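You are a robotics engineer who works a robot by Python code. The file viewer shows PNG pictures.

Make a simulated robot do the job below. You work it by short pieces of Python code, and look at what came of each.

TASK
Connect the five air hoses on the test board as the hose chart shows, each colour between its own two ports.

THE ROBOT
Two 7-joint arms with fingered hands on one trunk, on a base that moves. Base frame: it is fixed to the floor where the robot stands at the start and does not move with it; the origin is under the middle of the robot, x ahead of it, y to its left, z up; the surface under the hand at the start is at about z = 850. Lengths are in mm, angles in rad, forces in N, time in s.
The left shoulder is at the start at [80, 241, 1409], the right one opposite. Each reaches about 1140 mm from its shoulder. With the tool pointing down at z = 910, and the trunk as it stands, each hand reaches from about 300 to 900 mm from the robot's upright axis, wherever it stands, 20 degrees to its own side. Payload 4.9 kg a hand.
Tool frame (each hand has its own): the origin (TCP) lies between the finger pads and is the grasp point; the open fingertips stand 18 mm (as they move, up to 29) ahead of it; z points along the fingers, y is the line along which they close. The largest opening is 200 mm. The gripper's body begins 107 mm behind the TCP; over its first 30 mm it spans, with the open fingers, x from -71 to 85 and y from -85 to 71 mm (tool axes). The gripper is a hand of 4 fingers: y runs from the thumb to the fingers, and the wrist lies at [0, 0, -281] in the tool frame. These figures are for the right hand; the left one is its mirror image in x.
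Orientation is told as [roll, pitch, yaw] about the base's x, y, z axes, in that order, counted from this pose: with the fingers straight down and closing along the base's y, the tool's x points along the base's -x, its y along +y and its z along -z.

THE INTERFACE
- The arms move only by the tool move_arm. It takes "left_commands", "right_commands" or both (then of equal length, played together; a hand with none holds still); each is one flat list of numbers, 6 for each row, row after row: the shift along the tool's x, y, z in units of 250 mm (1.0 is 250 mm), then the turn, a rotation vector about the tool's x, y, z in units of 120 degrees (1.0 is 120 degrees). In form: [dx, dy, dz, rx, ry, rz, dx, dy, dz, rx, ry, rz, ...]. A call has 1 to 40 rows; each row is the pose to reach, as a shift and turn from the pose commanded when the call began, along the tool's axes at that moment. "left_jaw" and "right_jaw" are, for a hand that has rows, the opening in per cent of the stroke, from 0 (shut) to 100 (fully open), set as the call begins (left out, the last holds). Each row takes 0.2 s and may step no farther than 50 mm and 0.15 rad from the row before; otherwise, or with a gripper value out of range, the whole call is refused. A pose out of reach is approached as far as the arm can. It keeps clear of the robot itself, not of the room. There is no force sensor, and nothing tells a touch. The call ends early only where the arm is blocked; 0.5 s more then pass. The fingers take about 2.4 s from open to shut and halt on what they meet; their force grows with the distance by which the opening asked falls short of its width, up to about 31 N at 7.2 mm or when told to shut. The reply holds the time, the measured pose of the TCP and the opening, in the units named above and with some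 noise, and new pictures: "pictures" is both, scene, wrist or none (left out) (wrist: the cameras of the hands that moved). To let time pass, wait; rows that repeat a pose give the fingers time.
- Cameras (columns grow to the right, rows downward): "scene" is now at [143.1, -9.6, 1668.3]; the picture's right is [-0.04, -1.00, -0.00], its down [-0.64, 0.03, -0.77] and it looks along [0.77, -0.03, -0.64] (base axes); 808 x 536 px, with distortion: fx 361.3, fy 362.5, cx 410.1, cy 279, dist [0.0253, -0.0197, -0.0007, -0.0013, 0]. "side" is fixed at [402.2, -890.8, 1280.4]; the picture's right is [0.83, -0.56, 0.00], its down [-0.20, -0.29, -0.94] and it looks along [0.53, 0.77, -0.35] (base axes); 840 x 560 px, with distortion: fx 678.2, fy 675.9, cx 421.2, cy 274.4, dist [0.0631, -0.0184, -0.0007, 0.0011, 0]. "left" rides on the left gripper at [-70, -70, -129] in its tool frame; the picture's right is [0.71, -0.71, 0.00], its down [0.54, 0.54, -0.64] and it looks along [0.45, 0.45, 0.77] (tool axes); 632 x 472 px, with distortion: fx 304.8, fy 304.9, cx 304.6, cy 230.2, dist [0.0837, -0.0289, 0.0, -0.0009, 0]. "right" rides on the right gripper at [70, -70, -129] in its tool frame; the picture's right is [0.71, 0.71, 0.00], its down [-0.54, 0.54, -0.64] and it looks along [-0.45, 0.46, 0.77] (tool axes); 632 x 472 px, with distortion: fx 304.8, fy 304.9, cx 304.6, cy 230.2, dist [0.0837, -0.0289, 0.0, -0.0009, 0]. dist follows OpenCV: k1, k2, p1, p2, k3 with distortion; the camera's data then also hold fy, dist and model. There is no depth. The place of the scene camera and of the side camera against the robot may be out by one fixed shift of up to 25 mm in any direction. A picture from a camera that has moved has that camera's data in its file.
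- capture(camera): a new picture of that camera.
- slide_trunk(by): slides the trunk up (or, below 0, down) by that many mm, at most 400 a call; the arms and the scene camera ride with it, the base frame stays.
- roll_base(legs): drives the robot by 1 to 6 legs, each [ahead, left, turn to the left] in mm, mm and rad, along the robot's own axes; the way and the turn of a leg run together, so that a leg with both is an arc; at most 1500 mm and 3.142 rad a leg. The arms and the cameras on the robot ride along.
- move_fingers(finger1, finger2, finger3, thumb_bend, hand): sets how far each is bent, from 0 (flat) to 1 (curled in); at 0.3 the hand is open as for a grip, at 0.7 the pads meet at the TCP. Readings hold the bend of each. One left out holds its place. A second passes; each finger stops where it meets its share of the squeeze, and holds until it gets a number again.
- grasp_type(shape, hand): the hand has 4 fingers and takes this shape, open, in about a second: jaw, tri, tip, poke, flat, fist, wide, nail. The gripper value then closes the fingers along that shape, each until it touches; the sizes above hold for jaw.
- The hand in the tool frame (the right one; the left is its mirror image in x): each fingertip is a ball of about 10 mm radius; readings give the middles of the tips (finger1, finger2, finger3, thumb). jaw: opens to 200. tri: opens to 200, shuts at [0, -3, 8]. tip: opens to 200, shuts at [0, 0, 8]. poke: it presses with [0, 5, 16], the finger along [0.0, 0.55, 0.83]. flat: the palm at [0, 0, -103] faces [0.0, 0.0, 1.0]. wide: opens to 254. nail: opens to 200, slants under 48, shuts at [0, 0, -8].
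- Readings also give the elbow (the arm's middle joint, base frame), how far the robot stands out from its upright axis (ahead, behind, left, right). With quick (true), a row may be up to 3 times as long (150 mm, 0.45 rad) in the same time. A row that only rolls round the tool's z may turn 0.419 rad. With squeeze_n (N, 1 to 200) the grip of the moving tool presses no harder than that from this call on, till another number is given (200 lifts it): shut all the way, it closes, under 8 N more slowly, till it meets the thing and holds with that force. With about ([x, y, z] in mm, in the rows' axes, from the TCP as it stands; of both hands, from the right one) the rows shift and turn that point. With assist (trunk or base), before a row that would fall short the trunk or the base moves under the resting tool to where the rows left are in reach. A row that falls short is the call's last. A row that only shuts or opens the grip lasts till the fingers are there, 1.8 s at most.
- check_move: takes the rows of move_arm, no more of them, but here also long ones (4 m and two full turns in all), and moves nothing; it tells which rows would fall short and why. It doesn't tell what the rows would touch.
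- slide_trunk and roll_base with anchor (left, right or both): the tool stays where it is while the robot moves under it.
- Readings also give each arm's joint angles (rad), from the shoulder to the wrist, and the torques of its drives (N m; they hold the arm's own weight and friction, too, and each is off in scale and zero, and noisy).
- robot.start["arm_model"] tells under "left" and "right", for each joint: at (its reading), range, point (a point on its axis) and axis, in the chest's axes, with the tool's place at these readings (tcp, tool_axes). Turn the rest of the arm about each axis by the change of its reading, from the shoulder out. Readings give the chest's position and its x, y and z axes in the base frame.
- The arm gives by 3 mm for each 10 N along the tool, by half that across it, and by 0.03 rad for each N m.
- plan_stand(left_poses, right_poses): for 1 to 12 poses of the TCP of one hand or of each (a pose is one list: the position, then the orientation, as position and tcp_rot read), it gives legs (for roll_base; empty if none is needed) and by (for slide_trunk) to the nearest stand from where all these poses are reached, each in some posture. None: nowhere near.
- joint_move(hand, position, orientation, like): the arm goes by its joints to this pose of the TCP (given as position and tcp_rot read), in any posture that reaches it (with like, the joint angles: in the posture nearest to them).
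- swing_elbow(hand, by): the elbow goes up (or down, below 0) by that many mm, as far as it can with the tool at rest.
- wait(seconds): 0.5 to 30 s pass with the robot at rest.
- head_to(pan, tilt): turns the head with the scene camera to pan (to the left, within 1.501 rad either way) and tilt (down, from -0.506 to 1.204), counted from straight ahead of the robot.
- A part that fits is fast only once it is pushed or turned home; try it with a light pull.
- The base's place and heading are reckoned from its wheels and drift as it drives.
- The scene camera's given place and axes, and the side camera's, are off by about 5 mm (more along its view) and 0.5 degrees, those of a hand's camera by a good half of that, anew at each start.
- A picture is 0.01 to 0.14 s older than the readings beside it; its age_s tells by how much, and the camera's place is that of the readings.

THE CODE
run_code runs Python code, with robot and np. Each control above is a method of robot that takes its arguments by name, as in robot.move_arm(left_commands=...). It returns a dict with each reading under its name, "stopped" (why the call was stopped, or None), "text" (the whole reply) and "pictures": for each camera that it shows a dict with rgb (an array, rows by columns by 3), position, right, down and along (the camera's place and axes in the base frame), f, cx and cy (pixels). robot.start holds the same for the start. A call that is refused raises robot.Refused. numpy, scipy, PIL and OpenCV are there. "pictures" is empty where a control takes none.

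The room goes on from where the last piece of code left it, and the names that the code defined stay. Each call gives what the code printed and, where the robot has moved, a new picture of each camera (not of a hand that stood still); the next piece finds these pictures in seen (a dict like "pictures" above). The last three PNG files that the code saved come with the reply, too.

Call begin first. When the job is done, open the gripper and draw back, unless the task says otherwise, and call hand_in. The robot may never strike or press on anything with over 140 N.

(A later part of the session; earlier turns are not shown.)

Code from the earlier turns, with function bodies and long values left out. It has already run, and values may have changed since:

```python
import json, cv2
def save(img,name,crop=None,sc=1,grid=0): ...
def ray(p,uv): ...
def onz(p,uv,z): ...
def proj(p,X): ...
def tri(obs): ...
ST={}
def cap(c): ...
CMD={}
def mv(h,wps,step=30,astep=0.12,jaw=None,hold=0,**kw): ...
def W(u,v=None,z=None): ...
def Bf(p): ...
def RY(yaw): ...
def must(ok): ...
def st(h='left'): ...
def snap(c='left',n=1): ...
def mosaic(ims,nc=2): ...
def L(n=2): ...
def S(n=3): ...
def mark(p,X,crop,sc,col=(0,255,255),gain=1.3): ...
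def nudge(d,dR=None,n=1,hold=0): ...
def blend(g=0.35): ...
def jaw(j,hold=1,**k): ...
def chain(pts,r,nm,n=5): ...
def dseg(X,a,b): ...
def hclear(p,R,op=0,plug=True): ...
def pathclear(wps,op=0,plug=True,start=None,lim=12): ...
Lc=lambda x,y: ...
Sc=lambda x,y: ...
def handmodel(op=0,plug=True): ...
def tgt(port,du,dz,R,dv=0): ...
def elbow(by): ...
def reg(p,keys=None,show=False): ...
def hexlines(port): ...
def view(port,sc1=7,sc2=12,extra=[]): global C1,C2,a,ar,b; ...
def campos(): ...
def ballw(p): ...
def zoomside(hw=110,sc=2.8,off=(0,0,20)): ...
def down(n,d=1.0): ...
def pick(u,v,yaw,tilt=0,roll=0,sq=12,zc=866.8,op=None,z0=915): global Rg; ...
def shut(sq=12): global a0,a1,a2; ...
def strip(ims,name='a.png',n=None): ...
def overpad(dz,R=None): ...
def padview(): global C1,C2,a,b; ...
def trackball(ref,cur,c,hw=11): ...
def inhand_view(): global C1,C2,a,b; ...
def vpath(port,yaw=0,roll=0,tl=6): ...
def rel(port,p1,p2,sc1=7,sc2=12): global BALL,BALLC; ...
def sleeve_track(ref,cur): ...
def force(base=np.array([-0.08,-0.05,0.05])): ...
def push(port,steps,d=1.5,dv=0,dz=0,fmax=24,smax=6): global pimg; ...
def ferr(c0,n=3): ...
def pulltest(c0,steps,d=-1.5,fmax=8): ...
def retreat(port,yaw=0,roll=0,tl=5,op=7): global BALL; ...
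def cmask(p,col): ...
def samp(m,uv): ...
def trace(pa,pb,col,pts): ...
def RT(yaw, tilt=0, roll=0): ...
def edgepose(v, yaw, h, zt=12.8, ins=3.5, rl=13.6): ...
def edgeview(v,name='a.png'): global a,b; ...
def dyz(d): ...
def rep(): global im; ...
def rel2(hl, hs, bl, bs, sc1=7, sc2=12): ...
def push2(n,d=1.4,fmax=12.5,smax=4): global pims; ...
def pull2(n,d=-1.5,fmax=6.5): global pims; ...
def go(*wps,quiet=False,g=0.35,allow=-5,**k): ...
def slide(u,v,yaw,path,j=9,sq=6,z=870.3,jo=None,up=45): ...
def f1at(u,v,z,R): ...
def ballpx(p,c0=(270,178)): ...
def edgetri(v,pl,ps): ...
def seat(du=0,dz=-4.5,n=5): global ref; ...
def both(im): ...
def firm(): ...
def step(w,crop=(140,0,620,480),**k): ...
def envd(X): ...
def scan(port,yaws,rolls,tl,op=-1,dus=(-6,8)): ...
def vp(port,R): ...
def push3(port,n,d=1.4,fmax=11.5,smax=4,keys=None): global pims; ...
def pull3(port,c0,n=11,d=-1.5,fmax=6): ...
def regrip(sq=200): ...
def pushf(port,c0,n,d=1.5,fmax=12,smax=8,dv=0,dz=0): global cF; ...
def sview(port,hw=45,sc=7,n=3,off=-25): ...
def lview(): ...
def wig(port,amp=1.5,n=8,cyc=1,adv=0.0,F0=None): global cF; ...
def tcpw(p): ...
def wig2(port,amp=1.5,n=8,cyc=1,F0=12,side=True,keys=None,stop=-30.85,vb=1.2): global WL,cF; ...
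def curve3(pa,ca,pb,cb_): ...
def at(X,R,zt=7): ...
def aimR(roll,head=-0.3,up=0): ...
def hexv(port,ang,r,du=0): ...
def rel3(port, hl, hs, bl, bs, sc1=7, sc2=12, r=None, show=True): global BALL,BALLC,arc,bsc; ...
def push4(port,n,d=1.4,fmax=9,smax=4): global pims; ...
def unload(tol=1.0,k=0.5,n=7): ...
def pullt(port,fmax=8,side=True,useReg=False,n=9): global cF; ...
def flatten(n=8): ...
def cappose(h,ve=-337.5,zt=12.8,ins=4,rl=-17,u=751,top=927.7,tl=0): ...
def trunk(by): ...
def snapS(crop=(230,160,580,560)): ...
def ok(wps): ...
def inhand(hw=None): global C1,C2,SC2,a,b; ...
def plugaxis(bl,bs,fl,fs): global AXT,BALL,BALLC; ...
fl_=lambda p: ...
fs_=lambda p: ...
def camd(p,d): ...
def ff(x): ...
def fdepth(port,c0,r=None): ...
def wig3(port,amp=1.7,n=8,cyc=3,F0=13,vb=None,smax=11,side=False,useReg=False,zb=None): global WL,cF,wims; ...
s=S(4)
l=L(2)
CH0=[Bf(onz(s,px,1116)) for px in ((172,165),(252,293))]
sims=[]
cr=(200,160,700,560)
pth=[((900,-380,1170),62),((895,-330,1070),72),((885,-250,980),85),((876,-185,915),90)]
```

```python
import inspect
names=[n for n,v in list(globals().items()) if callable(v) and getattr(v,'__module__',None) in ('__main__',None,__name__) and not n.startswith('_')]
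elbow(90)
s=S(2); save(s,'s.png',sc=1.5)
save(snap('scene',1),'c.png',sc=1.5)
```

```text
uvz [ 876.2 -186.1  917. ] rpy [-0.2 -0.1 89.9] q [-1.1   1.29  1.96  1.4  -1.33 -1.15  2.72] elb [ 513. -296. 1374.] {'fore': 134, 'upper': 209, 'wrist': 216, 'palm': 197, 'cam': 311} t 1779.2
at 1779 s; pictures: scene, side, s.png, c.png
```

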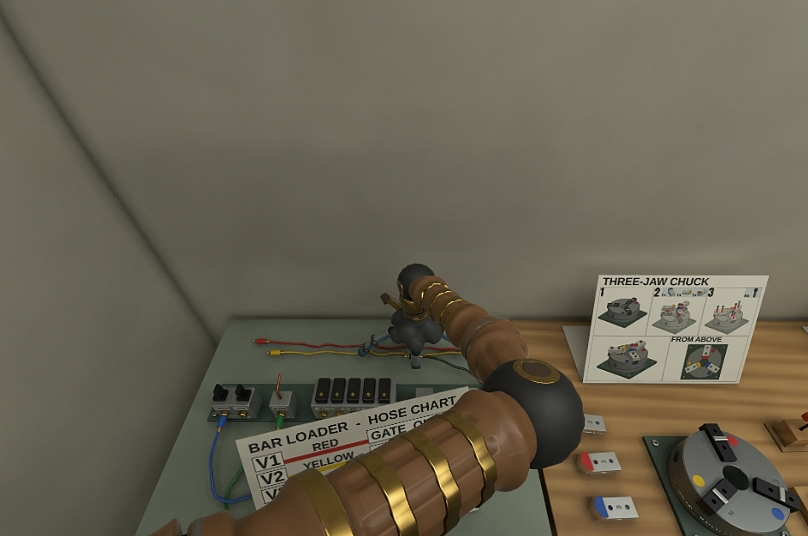

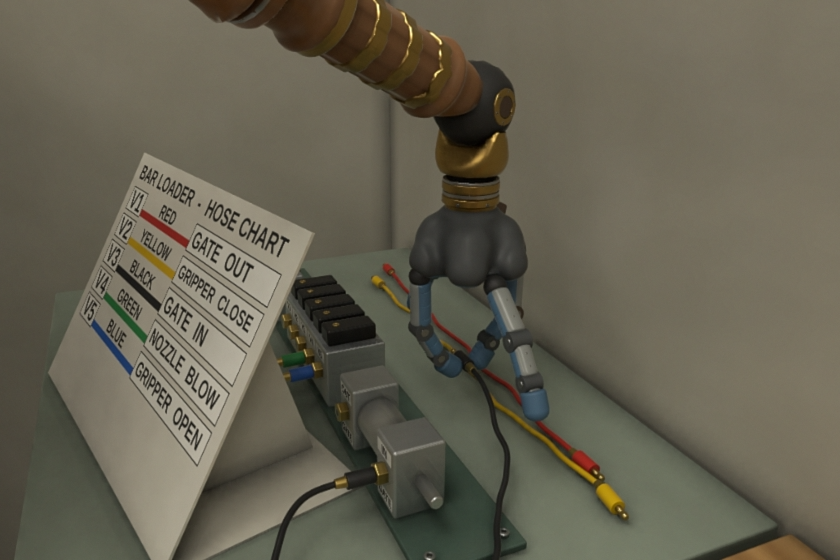

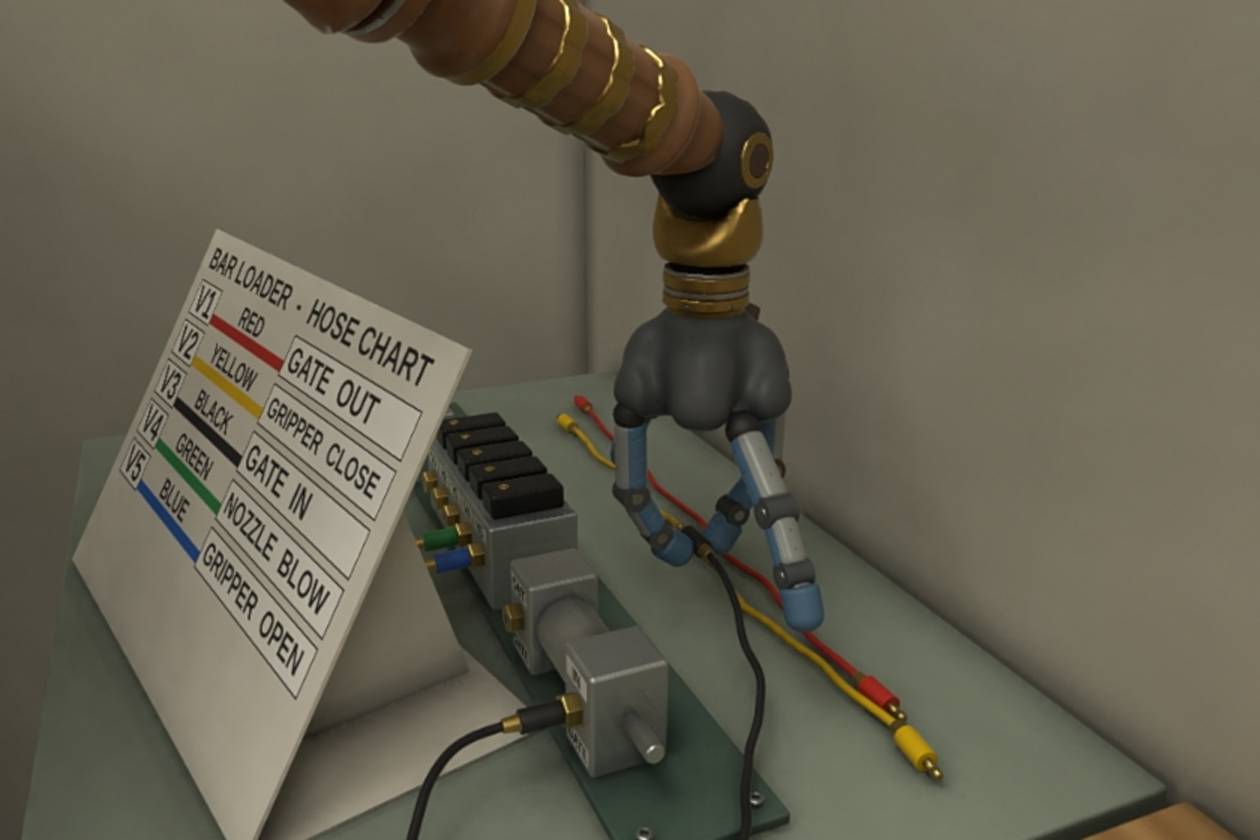

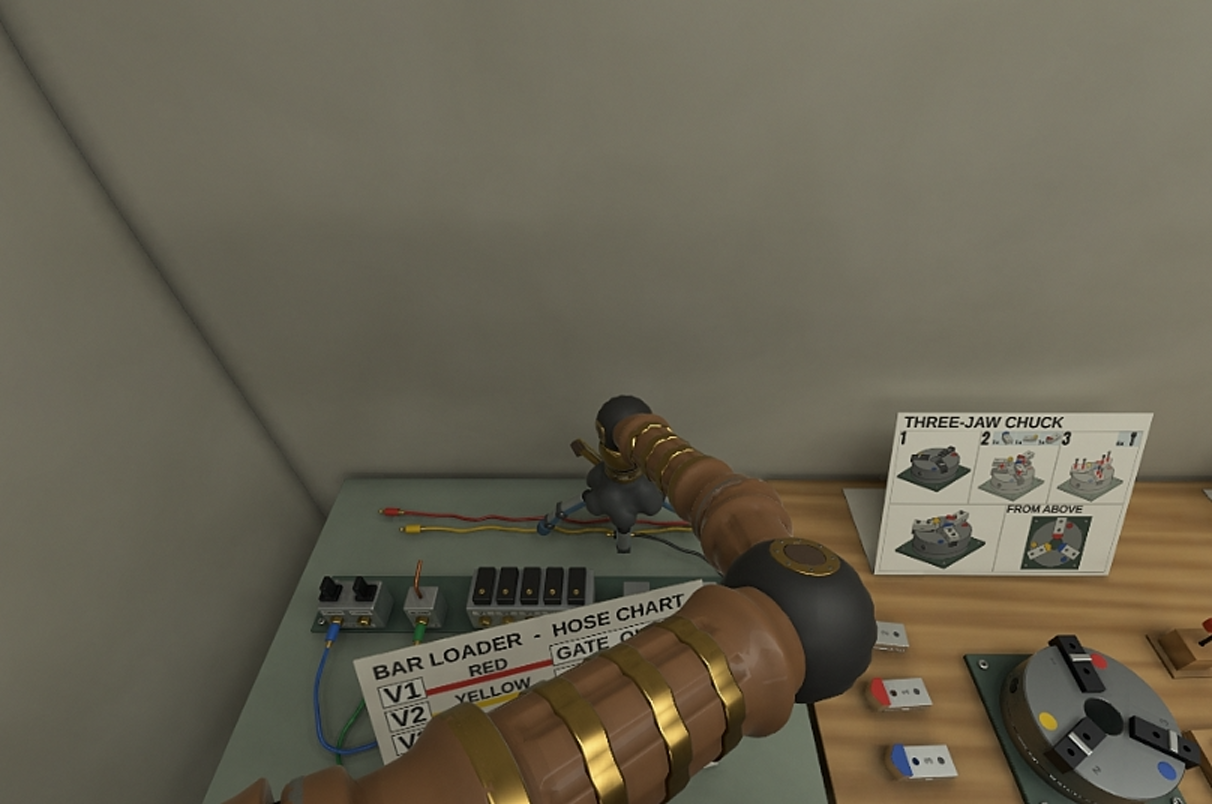

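```python
CHP=[np.array([584.,125.]),np.array([684.,-283.])]
def chart_frame():
    TL,TR=CHP; e=(TL-TR)/np.linalg.norm(TL-TR); n=np.array([e[1],-e[0]]); return TR,e,n,np.linalg.norm(TL-TR)
def chart_dist(p):
    X=Bf(p); TR,e,n,Lw=chart_frame(); a_=(X[:2]-TR)@n; b_=(X[:2]-TR)@e
    a=np.array([-147,852.]);b=np.array([3,1120.]);x=np.array([a_,X[2]])
    t=np.clip((x-a)@(b-a)/((b-a)@(b-a)),0,1);d=np.linalg.norm(x-a-t*(b-a));dv=max(0,-b_,b_-Lw)
    return np.hypot(d,dv)
print(chart_frame()); st()
go(((876,-184,890),90),step=12)
im=L(2); save(im,'a.png',sc=1.5)
```

```text
(array([ 684., -283.]), array([-0.238,  0.971]), array([0.971, 0.238]), np.float64(420.07618356674305))
uvz [ 876.2 -186.1  917. ] rpy [-0.2 -0.1 89.9] q [-1.1   1.29  1.96  1.4  -1.33 -1.15  2.72] elb [ 513. -296. 1374.] {'fore': 108, 'upper': 242, 'wrist': 162, 'palm': 146, 'cam': 273} t 1779.2
uvz [ 876.8 -183.1  888.4] rpy [-0.1 -0.2 89.9] q [-1.09  1.25  1.97  1.35 -1.31 -1.13  2.74] elb [ 518. -286. 1354.] {'fore': 88, 'upper': 225, 'wrist': 163, 'palm': 157, 'cam': 282} t 1780.2
at 1780 s; pictures: scene, left, side, a.png
```

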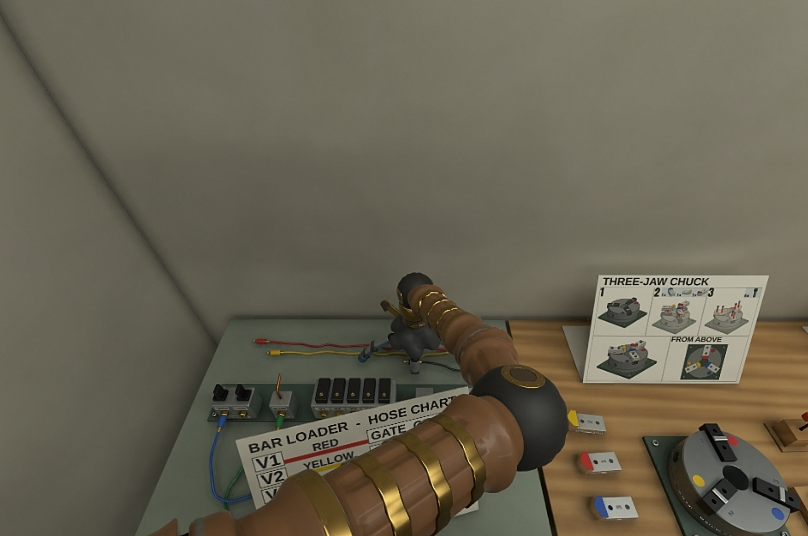

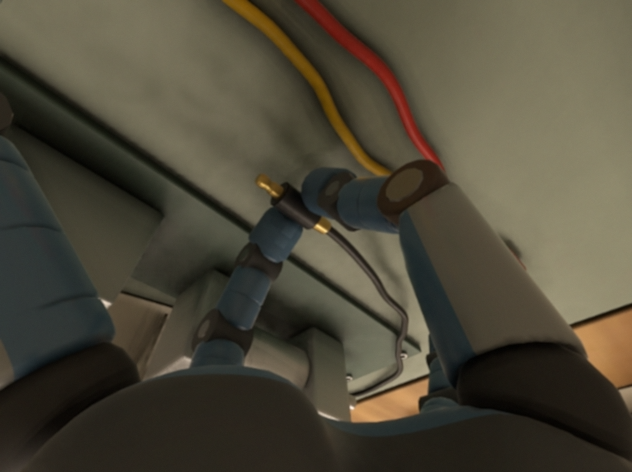

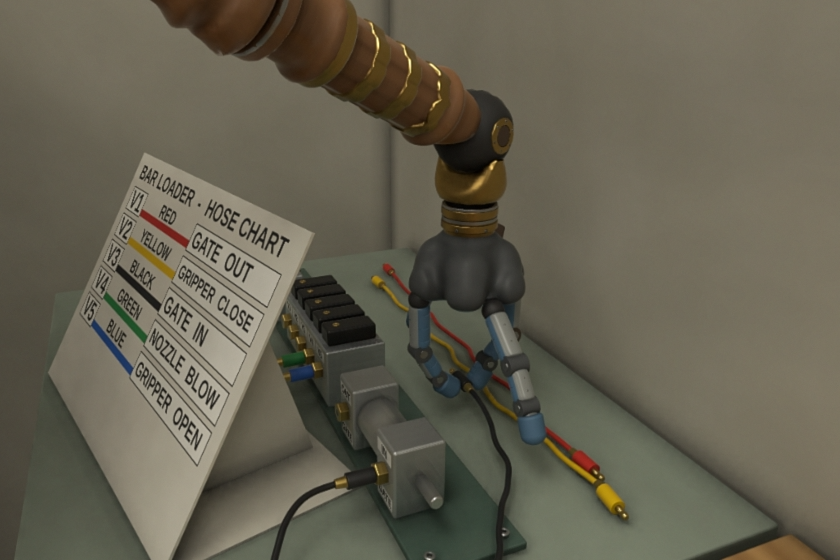

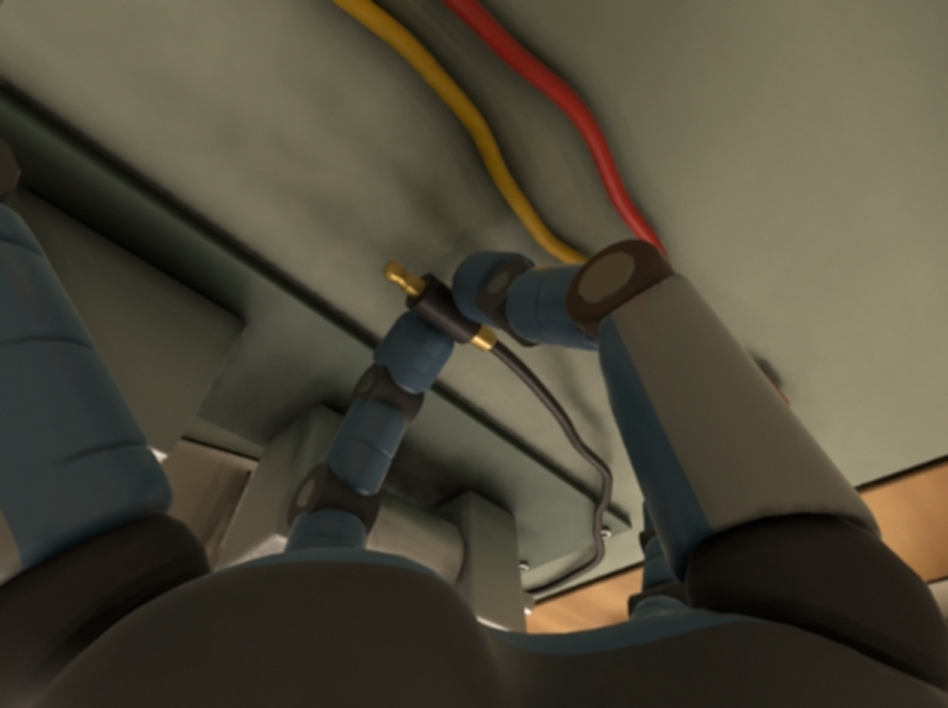

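```python
go(((874,-186,876),90),step=8,quiet=True)
nudge((0,0,869-Bf(CMD['left'][0])[2]),n=2,hold=1); st()
a0=L(1)
jaw(9,4); a1=L(1)
nudge((0,0,10),n=2,hold=1); nudge((0,0,40),n=3,hold=1); blend(0.6); a2=L(2); st()
strip([a0,a1,a2]); save(a2,'b.png',sc=1.5)
```

```text
uvz [ 873.7 -186.5  869.4] rpy [ 0.  -0.1 90.5] q [-1.08  1.22  1.99  1.31 -1.31 -1.1   2.77] elb [ 515. -278. 1348.] {'fore': 74, 'upper': 217, 'wrist': 159, 'palm': 162, 'cam': 284} t 1782.0
w 18.3 [0.05, 0.67, 0.0, 0.66] [[-139.3, -0.3, -8.4], [-0.5, 17.2, 7.0], [140.8, -0.1, -10.3], [0.7, -16.2, 6.1]]
uvz [ 872.6 -187.1  918.5] rpy [-0.1 -0.1 90.3] q [-1.11  1.28  1.95  1.41 -1.32 -1.16  2.74] elb [ 511. -295. 1372.] {'fore': 109, 'upper': 245, 'wrist': 159, 'palm': 141, 'cam': 269} t 1785.3
at 1785 s; pictures: scene, left, side, a.png, b.png
```

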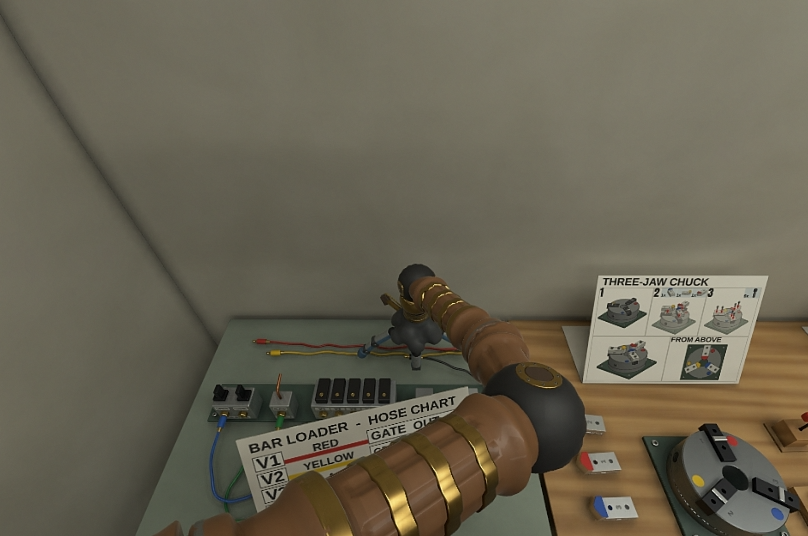

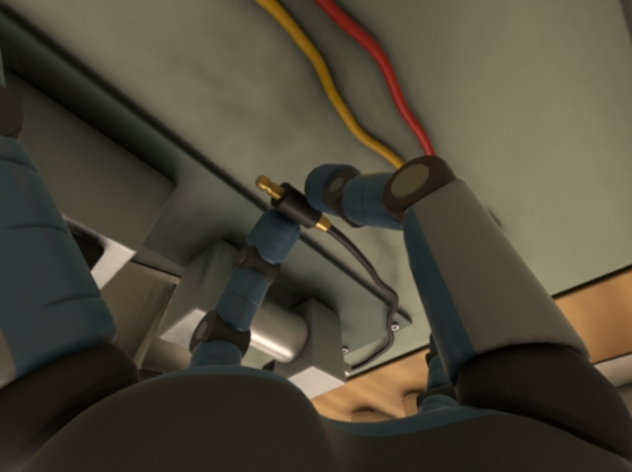

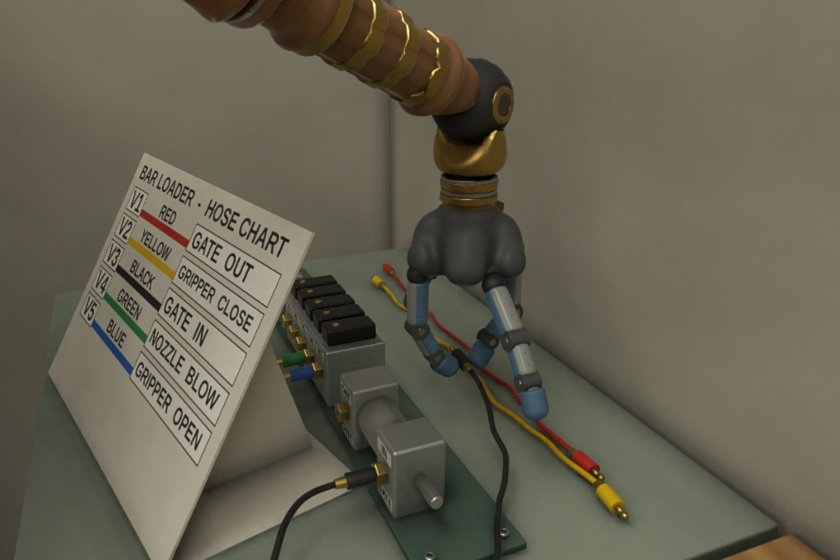

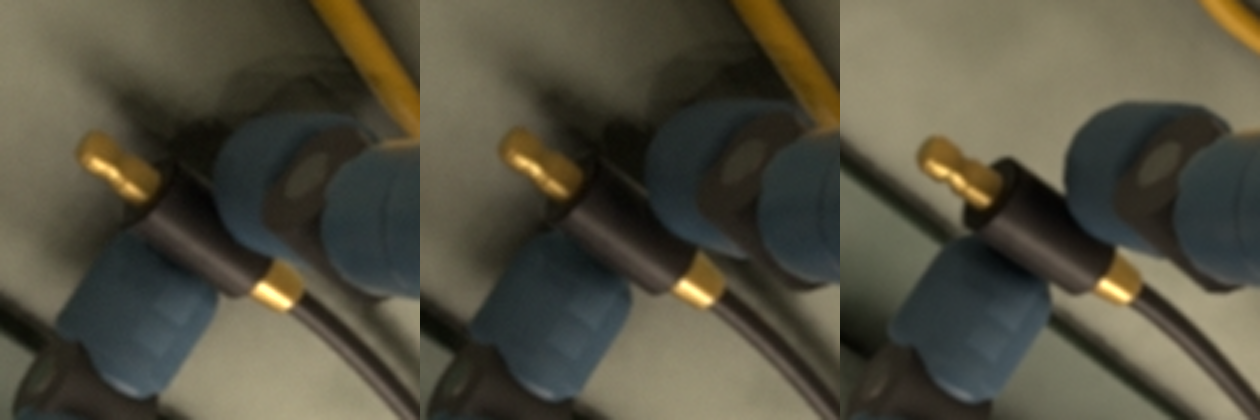

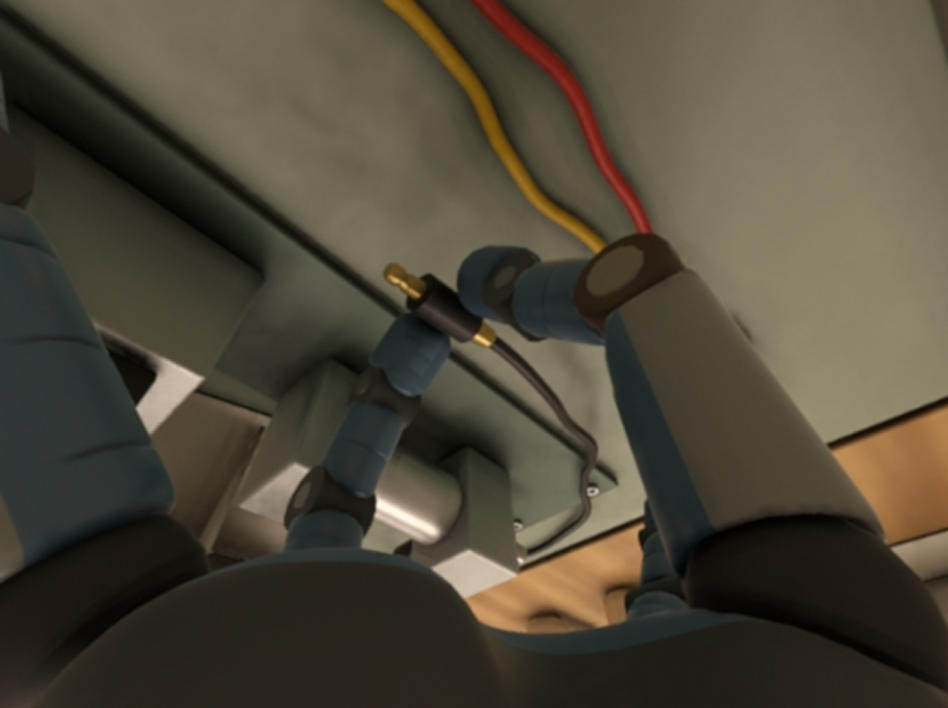

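```python
go(((874,-186,885),90),((874,-186,876),90),step=12,quiet=True)
nudge((0,0,869-Bf(CMD['left'][0])[2]),n=2,hold=1); st()
a0=L(1)
jaw(14,5); a1=L(1)
nudge((0,0,10),n=2,hold=1); a3=L(1); strip([a0,a1,a3])
```

```text
uvz [ 873.9 -184.5  869.2] rpy [ 0.1  0.3 89.8] q [-1.08  1.22  1.98  1.31 -1.29 -1.11  2.75] elb [ 518. -279. 1348.] {'fore': 75, 'upper': 215, 'wrist': 160, 'palm': 163, 'cam': 286} t 1788.0
w 28.3 [0.0, 0.64, 0.0, 0.65] [[-145.7, 0.2, -13.4], [-0.7, 23.4, 8.4], [146.3, 0.4, -12.7], [-0.6, -23.9, 8.1]]
at 1790 s; pictures: scene, left, side, a.png
```

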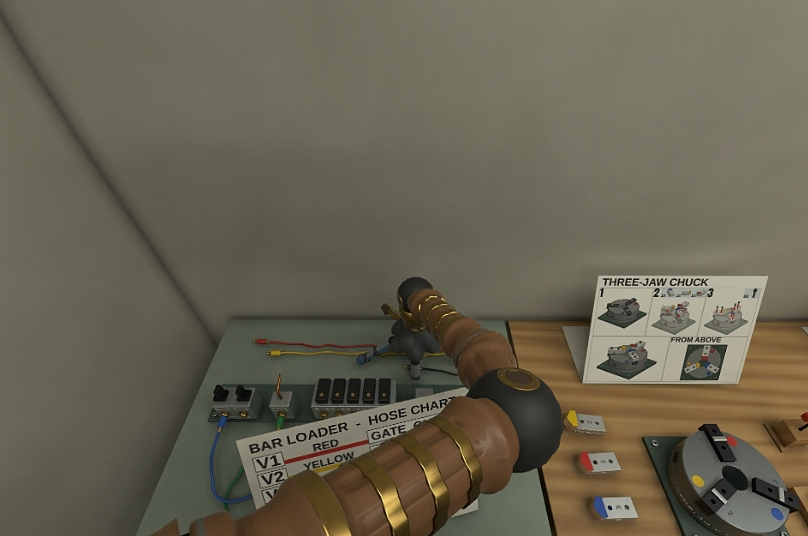

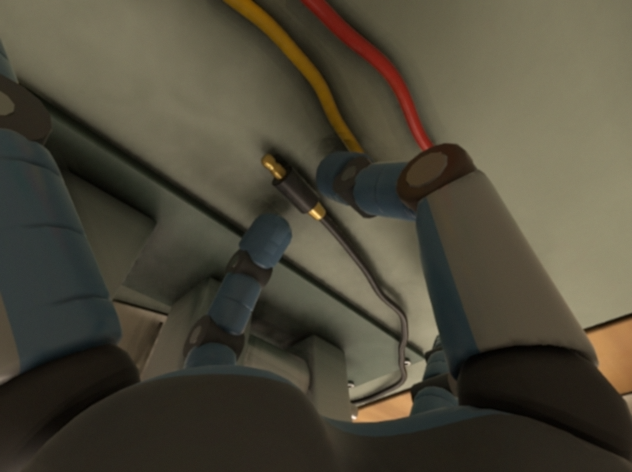

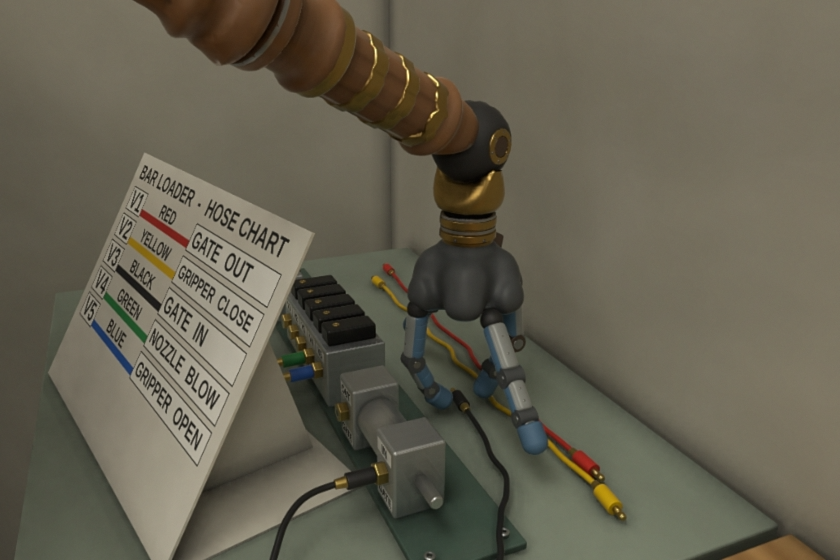

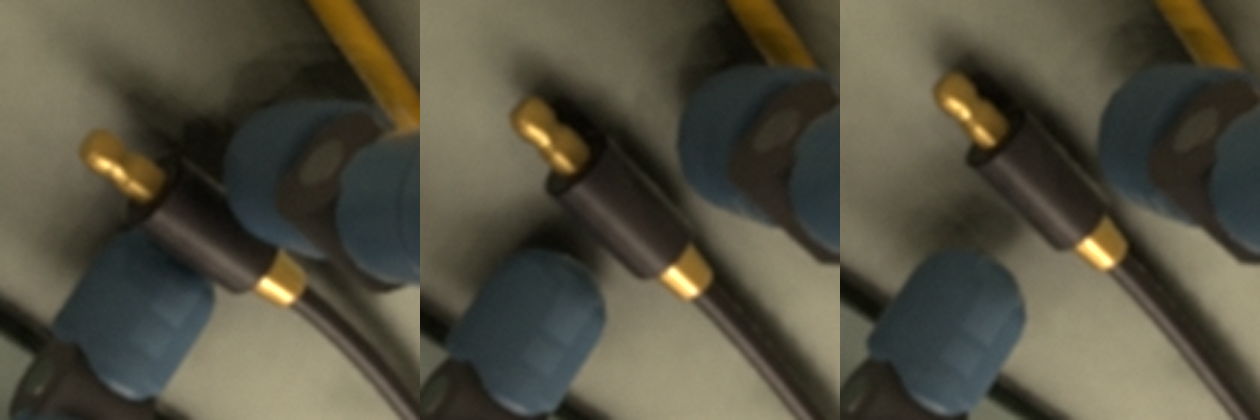

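```python
nudge((0,0,35),n=3,hold=1); blend(0.6)
for wps in ([((872,-185,1000),90),((850,-130,1170),95),((740,-80,1190),100)],):
    print(ok(wps))
print(robot.start['arm_model']['left'].keys() if isinstance(robot.start['arm_model']['left'],dict) else robot.start['arm_model']['left'])
go(*wps,step=30)
im=L(2); save(im,'a.png',sc=2,grid=50)
```

```text
[[872, -185, 1000], [850, -130, 1170], [740, -80, 1190]] every row is in reach
True
dict_keys(['at', 'range', 'point', 'axis', 'slides', 'tcp', 'tool_axes'])
uvz [ 740.3  -79.2 1188.5] rpy [  0.2  -0.1 100.3] q [-1.32  1.62  1.73  2.17 -1.52 -1.42  2.47] elb [ 439. -353. 1537.] {'fore': 313, 'upper': 426, 'wrist': 213, 'palm': 150, 'cam': 239} t 1796.3
at 1796 s; pictures: scene, left, side, a.png
```

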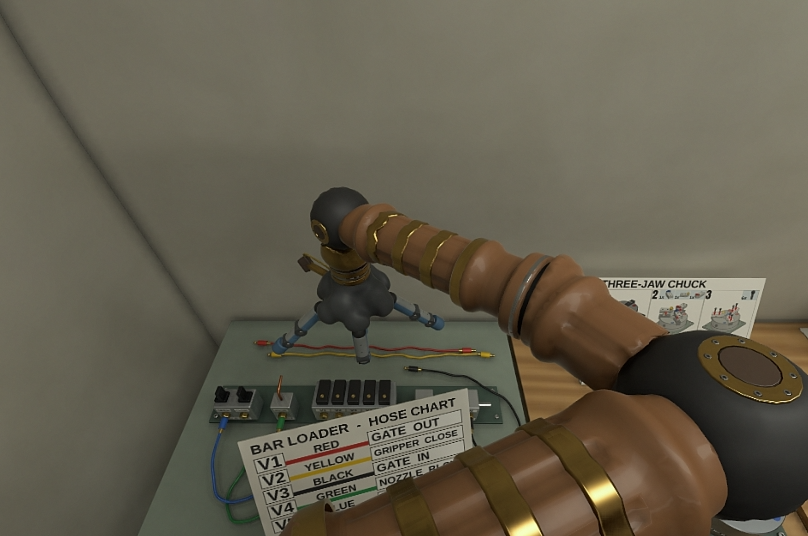

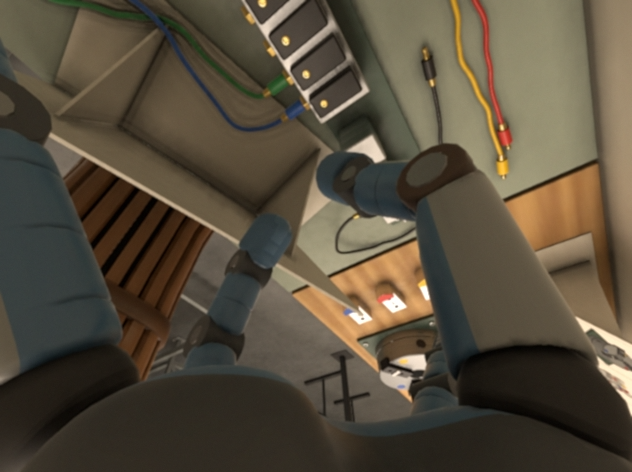

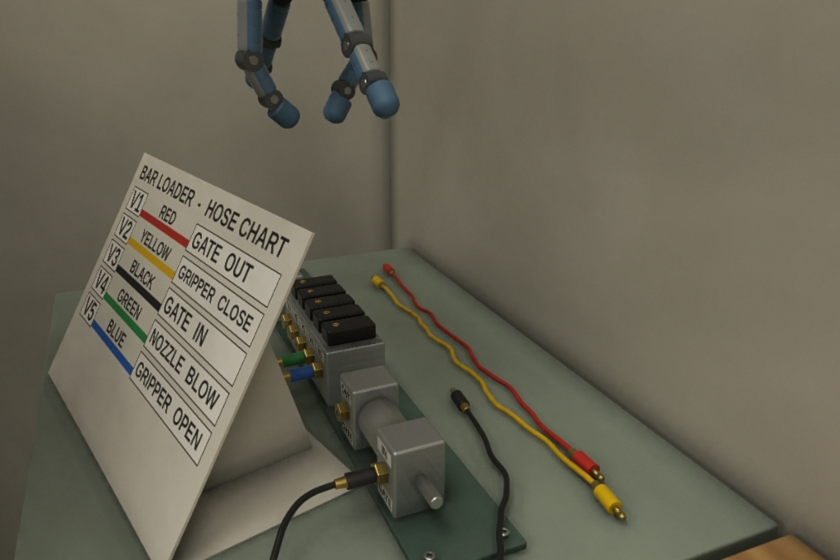

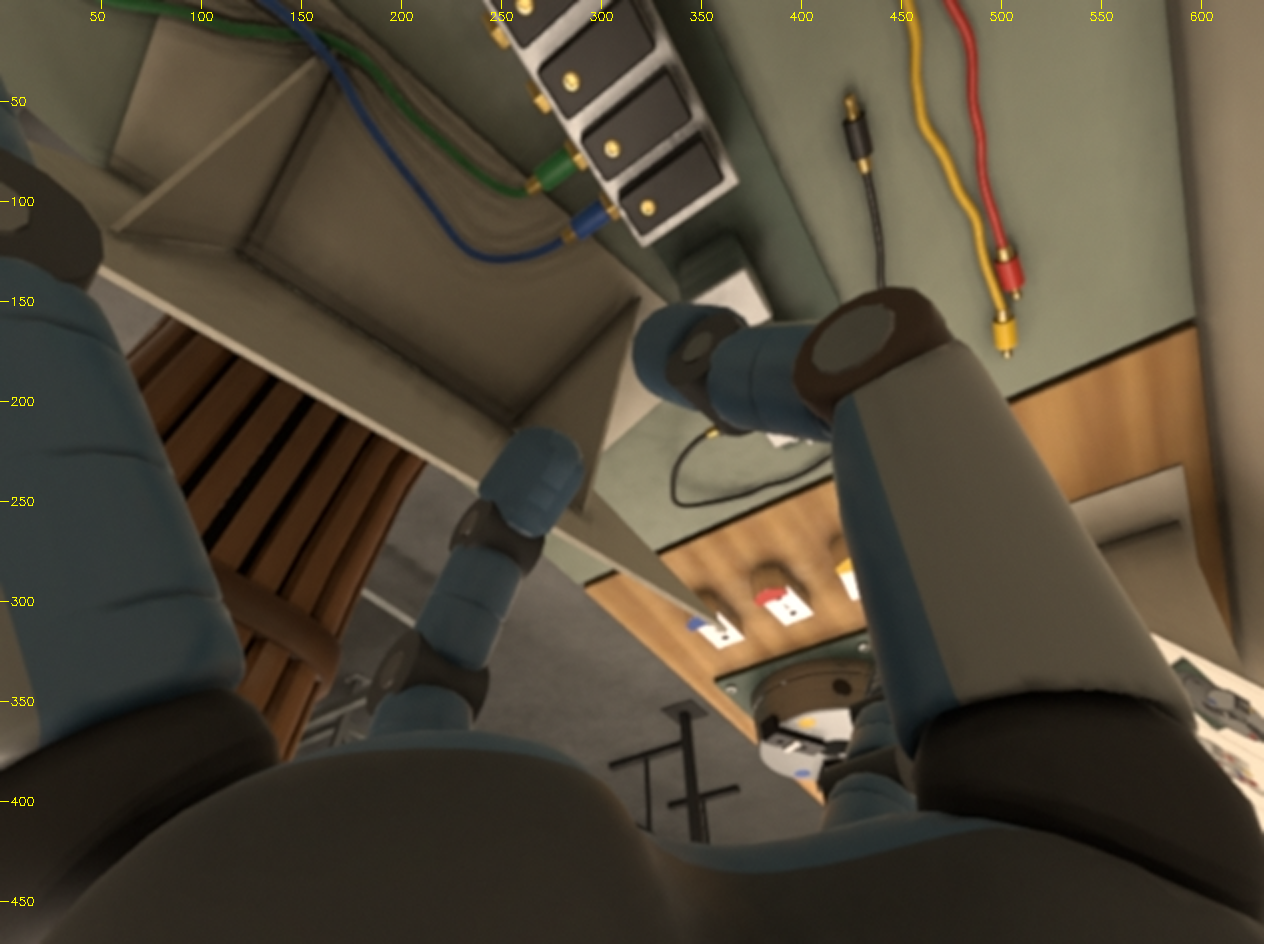

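```python
s=S(3); imA=im
print(tri([(imA,(362,316)),(s,(313.5,233))]), Bf(tri([(imA,(362,316)),(s,(313.5,233))])[0]))
o1,d1=ray(s,(145,153.5)); o2,d2=ray(s,(313.5,233)); nn=np.cross(d1,d2)
for px in [(55,136),(100,162),(150,191),(210,227),(290,273)]:
    o,d=ray(imA,px); X=o+d*((o1-o)@nn)/(d@nn); print(px,Bf(X).round(1), Bf(onz(imA,px,1116)).round(1))
print(robot.start['arm_model']['left']['range'], ST['chest'] if 'chest' in ST else [k for k in ST])
def chR(yaw,lean):  # lean>0: fingers point toward the robot (-u) at yaw ~90
    return RT(yaw,0,lean)
for lean in (15,-15):
    R=chR(92,lean); print(lean,Bf(R[:,2]).round(2))
save(s,'s.png',crop=(100,120,360,280),sc=4,grid=20)
save(imA,'b.png',crop=(30,110,400,340),sc=3.4,grid=20)
```

```text
(array([ 624.781, -393.365, 1115.453]), [1.6, 1.6]) [ 683.109 -280.09  1115.453]
(55, 136) [ 609.4   22.3 1115.2] [ 610.2   22.2 1116. ]
(100, 162) [ 616.    -4.8 1115.3] [ 616.6   -4.8 1116. ]
(150, 191) [ 624.3  -39.6 1115.4] [ 624.8  -39.5 1116. ]
(210, 227) [ 635.9  -90.6 1116.1] [ 635.9  -90.6 1116. ]
(290, 273) [ 657.3 -176.2 1116.1] [ 657.3 -176.3 1116. ]
[[-1.8675, 1.8675], [-1.15192, 2.16421], [-2.56563, 2.56563], [0.03491, 2.56563], [-2.86234, 2.86234], [-2.00713, 2.00713], [-3.00197, 3.00197]] ['stopped', 'text', 'clock', 'left_position', 'left_tcp_rot', 'left_gripper_width', 'left_shape', 'left_bend', 'left_fingertips', 'left_joint angles', 'left_joint torques', 'left_elbow', 'right_position', 'right_tcp_rot', 'right_gripper_width', 'right_shape', 'right_bend', 'right_fingertips', 'right_joint angles', 'right_joint torques', 'right_elbow', 'trunk travel left (down, up)', 'robot x, y, heading', 'stands out', 'chest position', 'chest axes', 'head pan, tilt', "right joints allow a turn about the tool's z of", 'right hand out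 of reach, approached as far as the arm can', "left joints allow a turn about the tool's z of", 'left hand out of reach, approached as far as the arm can', 'stopped in row 4 (left hand)']
15 [ 0.26  0.01 -0.97]
-15 [-0.26 -0.01 -0.97]
at 1796 s; pictures: s.png, b.png
```

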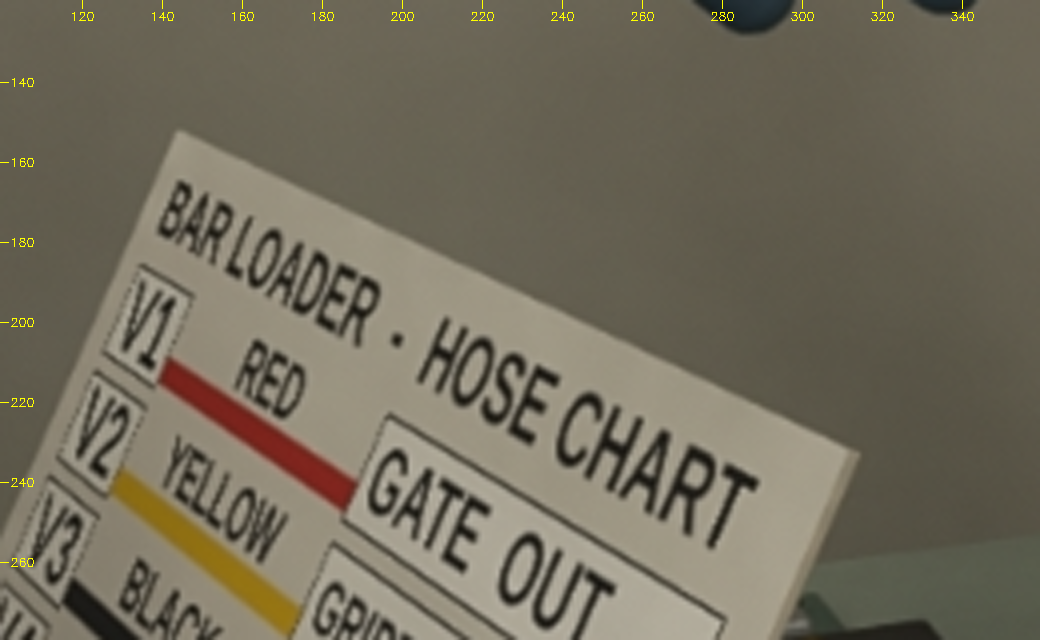

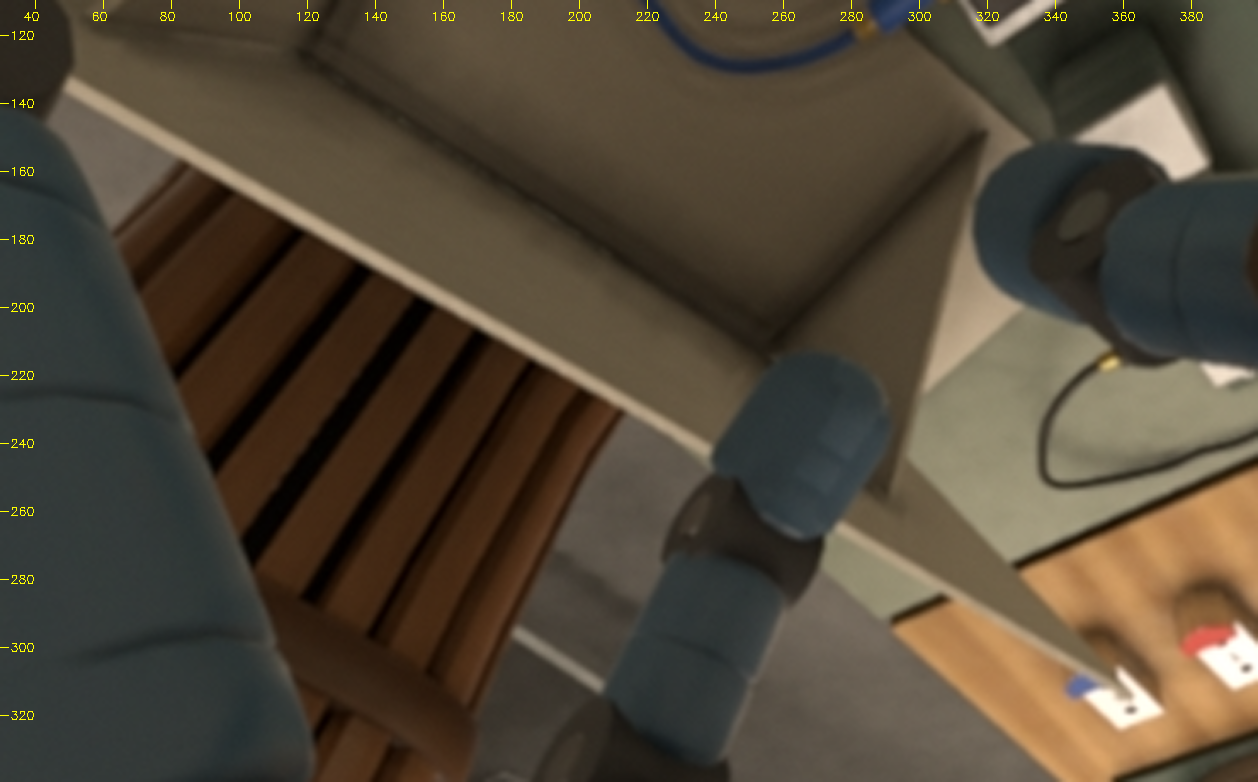

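```python
print(ST['left_shape'],ST['chest position'])
TRc,e,n,Lw=chart_frame(); up=np.r_[n*0.476,0.879]
E0=np.array([635.9,-90.6,1116.]); PP=E0-12*up
Rc=RT(94,0,-18)
wps=[at(PP+up*70,Rc,8),at(PP+up*35,Rc,8)]
print(ok(wps+[at(PP,Rc,8),at(PP+[-26,-97,0],RT(81,0,-18),8)]))
jaw(20,2)
must(mv('left',[(W(x[0]),x[1]) for x in wps],step=20,astep=0.08)); blend(0.5); st()
im=L(2); s=S(2)
save(np.hstack([mark(im,[W(*(E0+np.r_[e,0]*d)) for d in range(-100,101,20)],(150,100,450,330),2),mark(s,[W(*(E0+np.r_[e,0]*d)) for d in range(-100,101,20)],(100,60,400,290),2)]),'a.png')
```

```text
tip [178.2, -214.9, 1523.9]
[[665.0, -84.0, 1175.0], [649.0, -88.0, 1144.0], [633.0, -92.0, 1113.0], [607.0, -189.0, 1113.0]] every row is in reach
True
w 40.0 [0.0, 0.62, 0.0, 0.62] [[-146.4, 0.6, -12.6], [-0.4, 29.3, 8.0], [146.3, 0.4, -12.7], [-0.2, -29.7, 7.9]]
uvz [ 649.4  -89.4 1144.8] rpy [18.  -0.1 94.4] q [-1.31  1.6   1.86  2.15 -1.65 -1.54  2.38] elb [ 442. -354. 1523.] {'fore': 258, 'upper': 414, 'wrist': 151, 'palm': 84, 'cam': 153} t 1799.0
at 1799 s; pictures: scene, left, side, a.png
```

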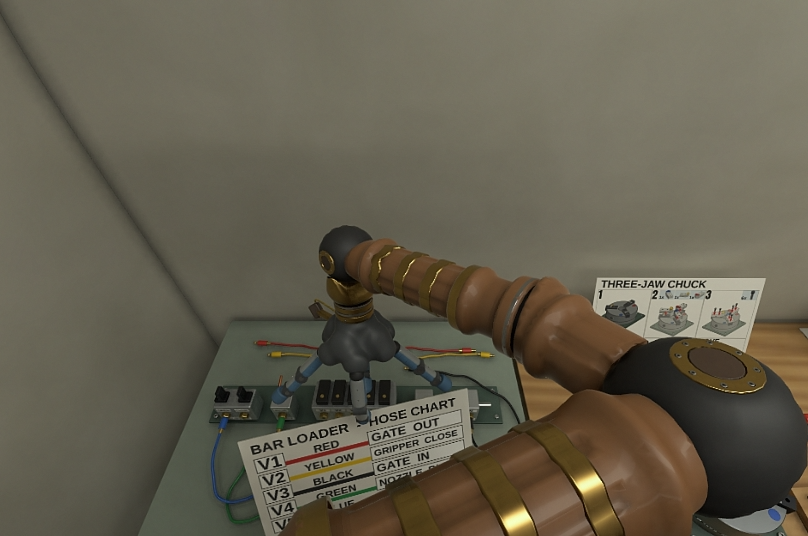

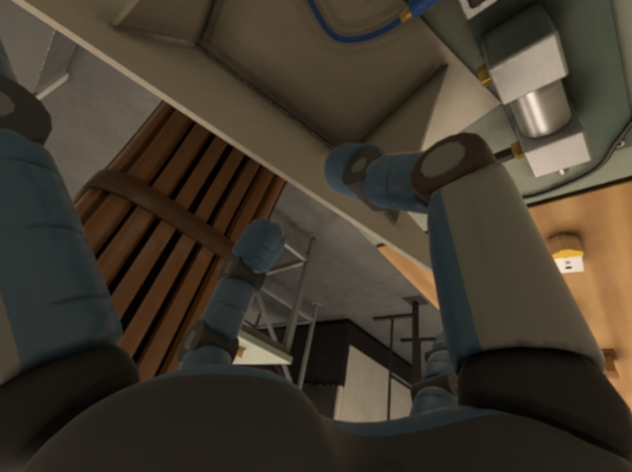

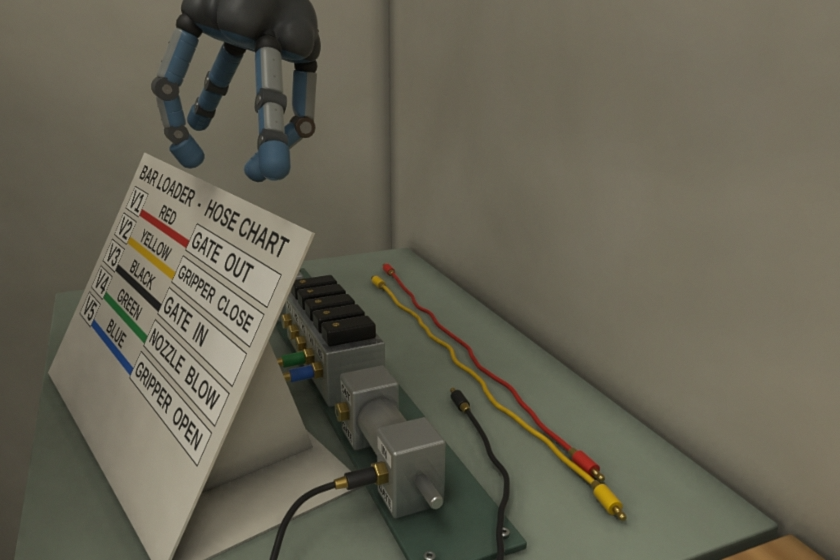

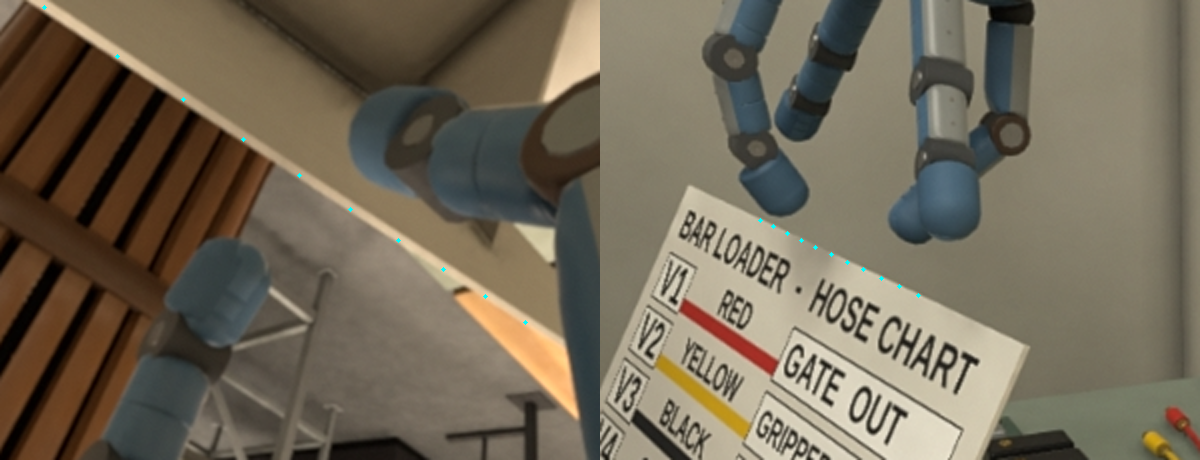

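```python
def gom(*wps,step=10,astep=0.05):
    for x in wps:
        must(mv('left',(W(x[0]),RY(x[1]) if np.isscalar(x[1]) else x[1]),step=step,astep=astep)); blend(0.35)
    st(); print('F',force())
def chartpx(s,guess):
    g=cv2.cvtColor(np.clip(s['rgb'],0,255).astype(np.uint8),cv2.COLOR_RGB2GRAY).astype(np.float32)
    c=np.array(guess,np.float32).reshape(-1,1,2); cv2.cornerSubPix(g,c,(4,4),(-1,-1),(3,30,0.01)); return c[:,0]
gom(at(PP+up*12,Rc,8),at(PP-up*1,Rc,8),step=8)
a0=L(1); s0=S(1)
jaw(0,8,squeeze_n=8); a1=L(1); s1=S(1); print(force())
save(mosaic([cv2.resize(x['rgb'][y0:y0+230,x0:x0+300],None,fx=2,fy=2,interpolation=cv2.INTER_CUBIC) for x,x0,y0 in ((a0,150,100),(s0,100,60),(a1,150,100),(s1,100,60))],2),'a.png')
```

```text
uvz [ 631.9  -92.9 1111. ] rpy [18.2  0.  93.8] q [-1.34  1.56  1.92  2.17 -1.58 -1.51  2.37] elb [ 433. -358. 1502.] {'fore': 221, 'upper': 404, 'wrist': 114, 'palm': 47, 'cam': 117} t 1800.7
F [-1.8  0.3  0.6]
w 0.0 [0.26, 0.7, 0.26, 0.7] [[-116.5, 0.1, 5.5], [0.1, 10.6, 8.0], [115.3, 0.3, 5.2], [0.2, -7.3, 8.4]]
[-2.3  0.3  0.7]
at 1804 s; pictures: scene, left, side, a.png
```

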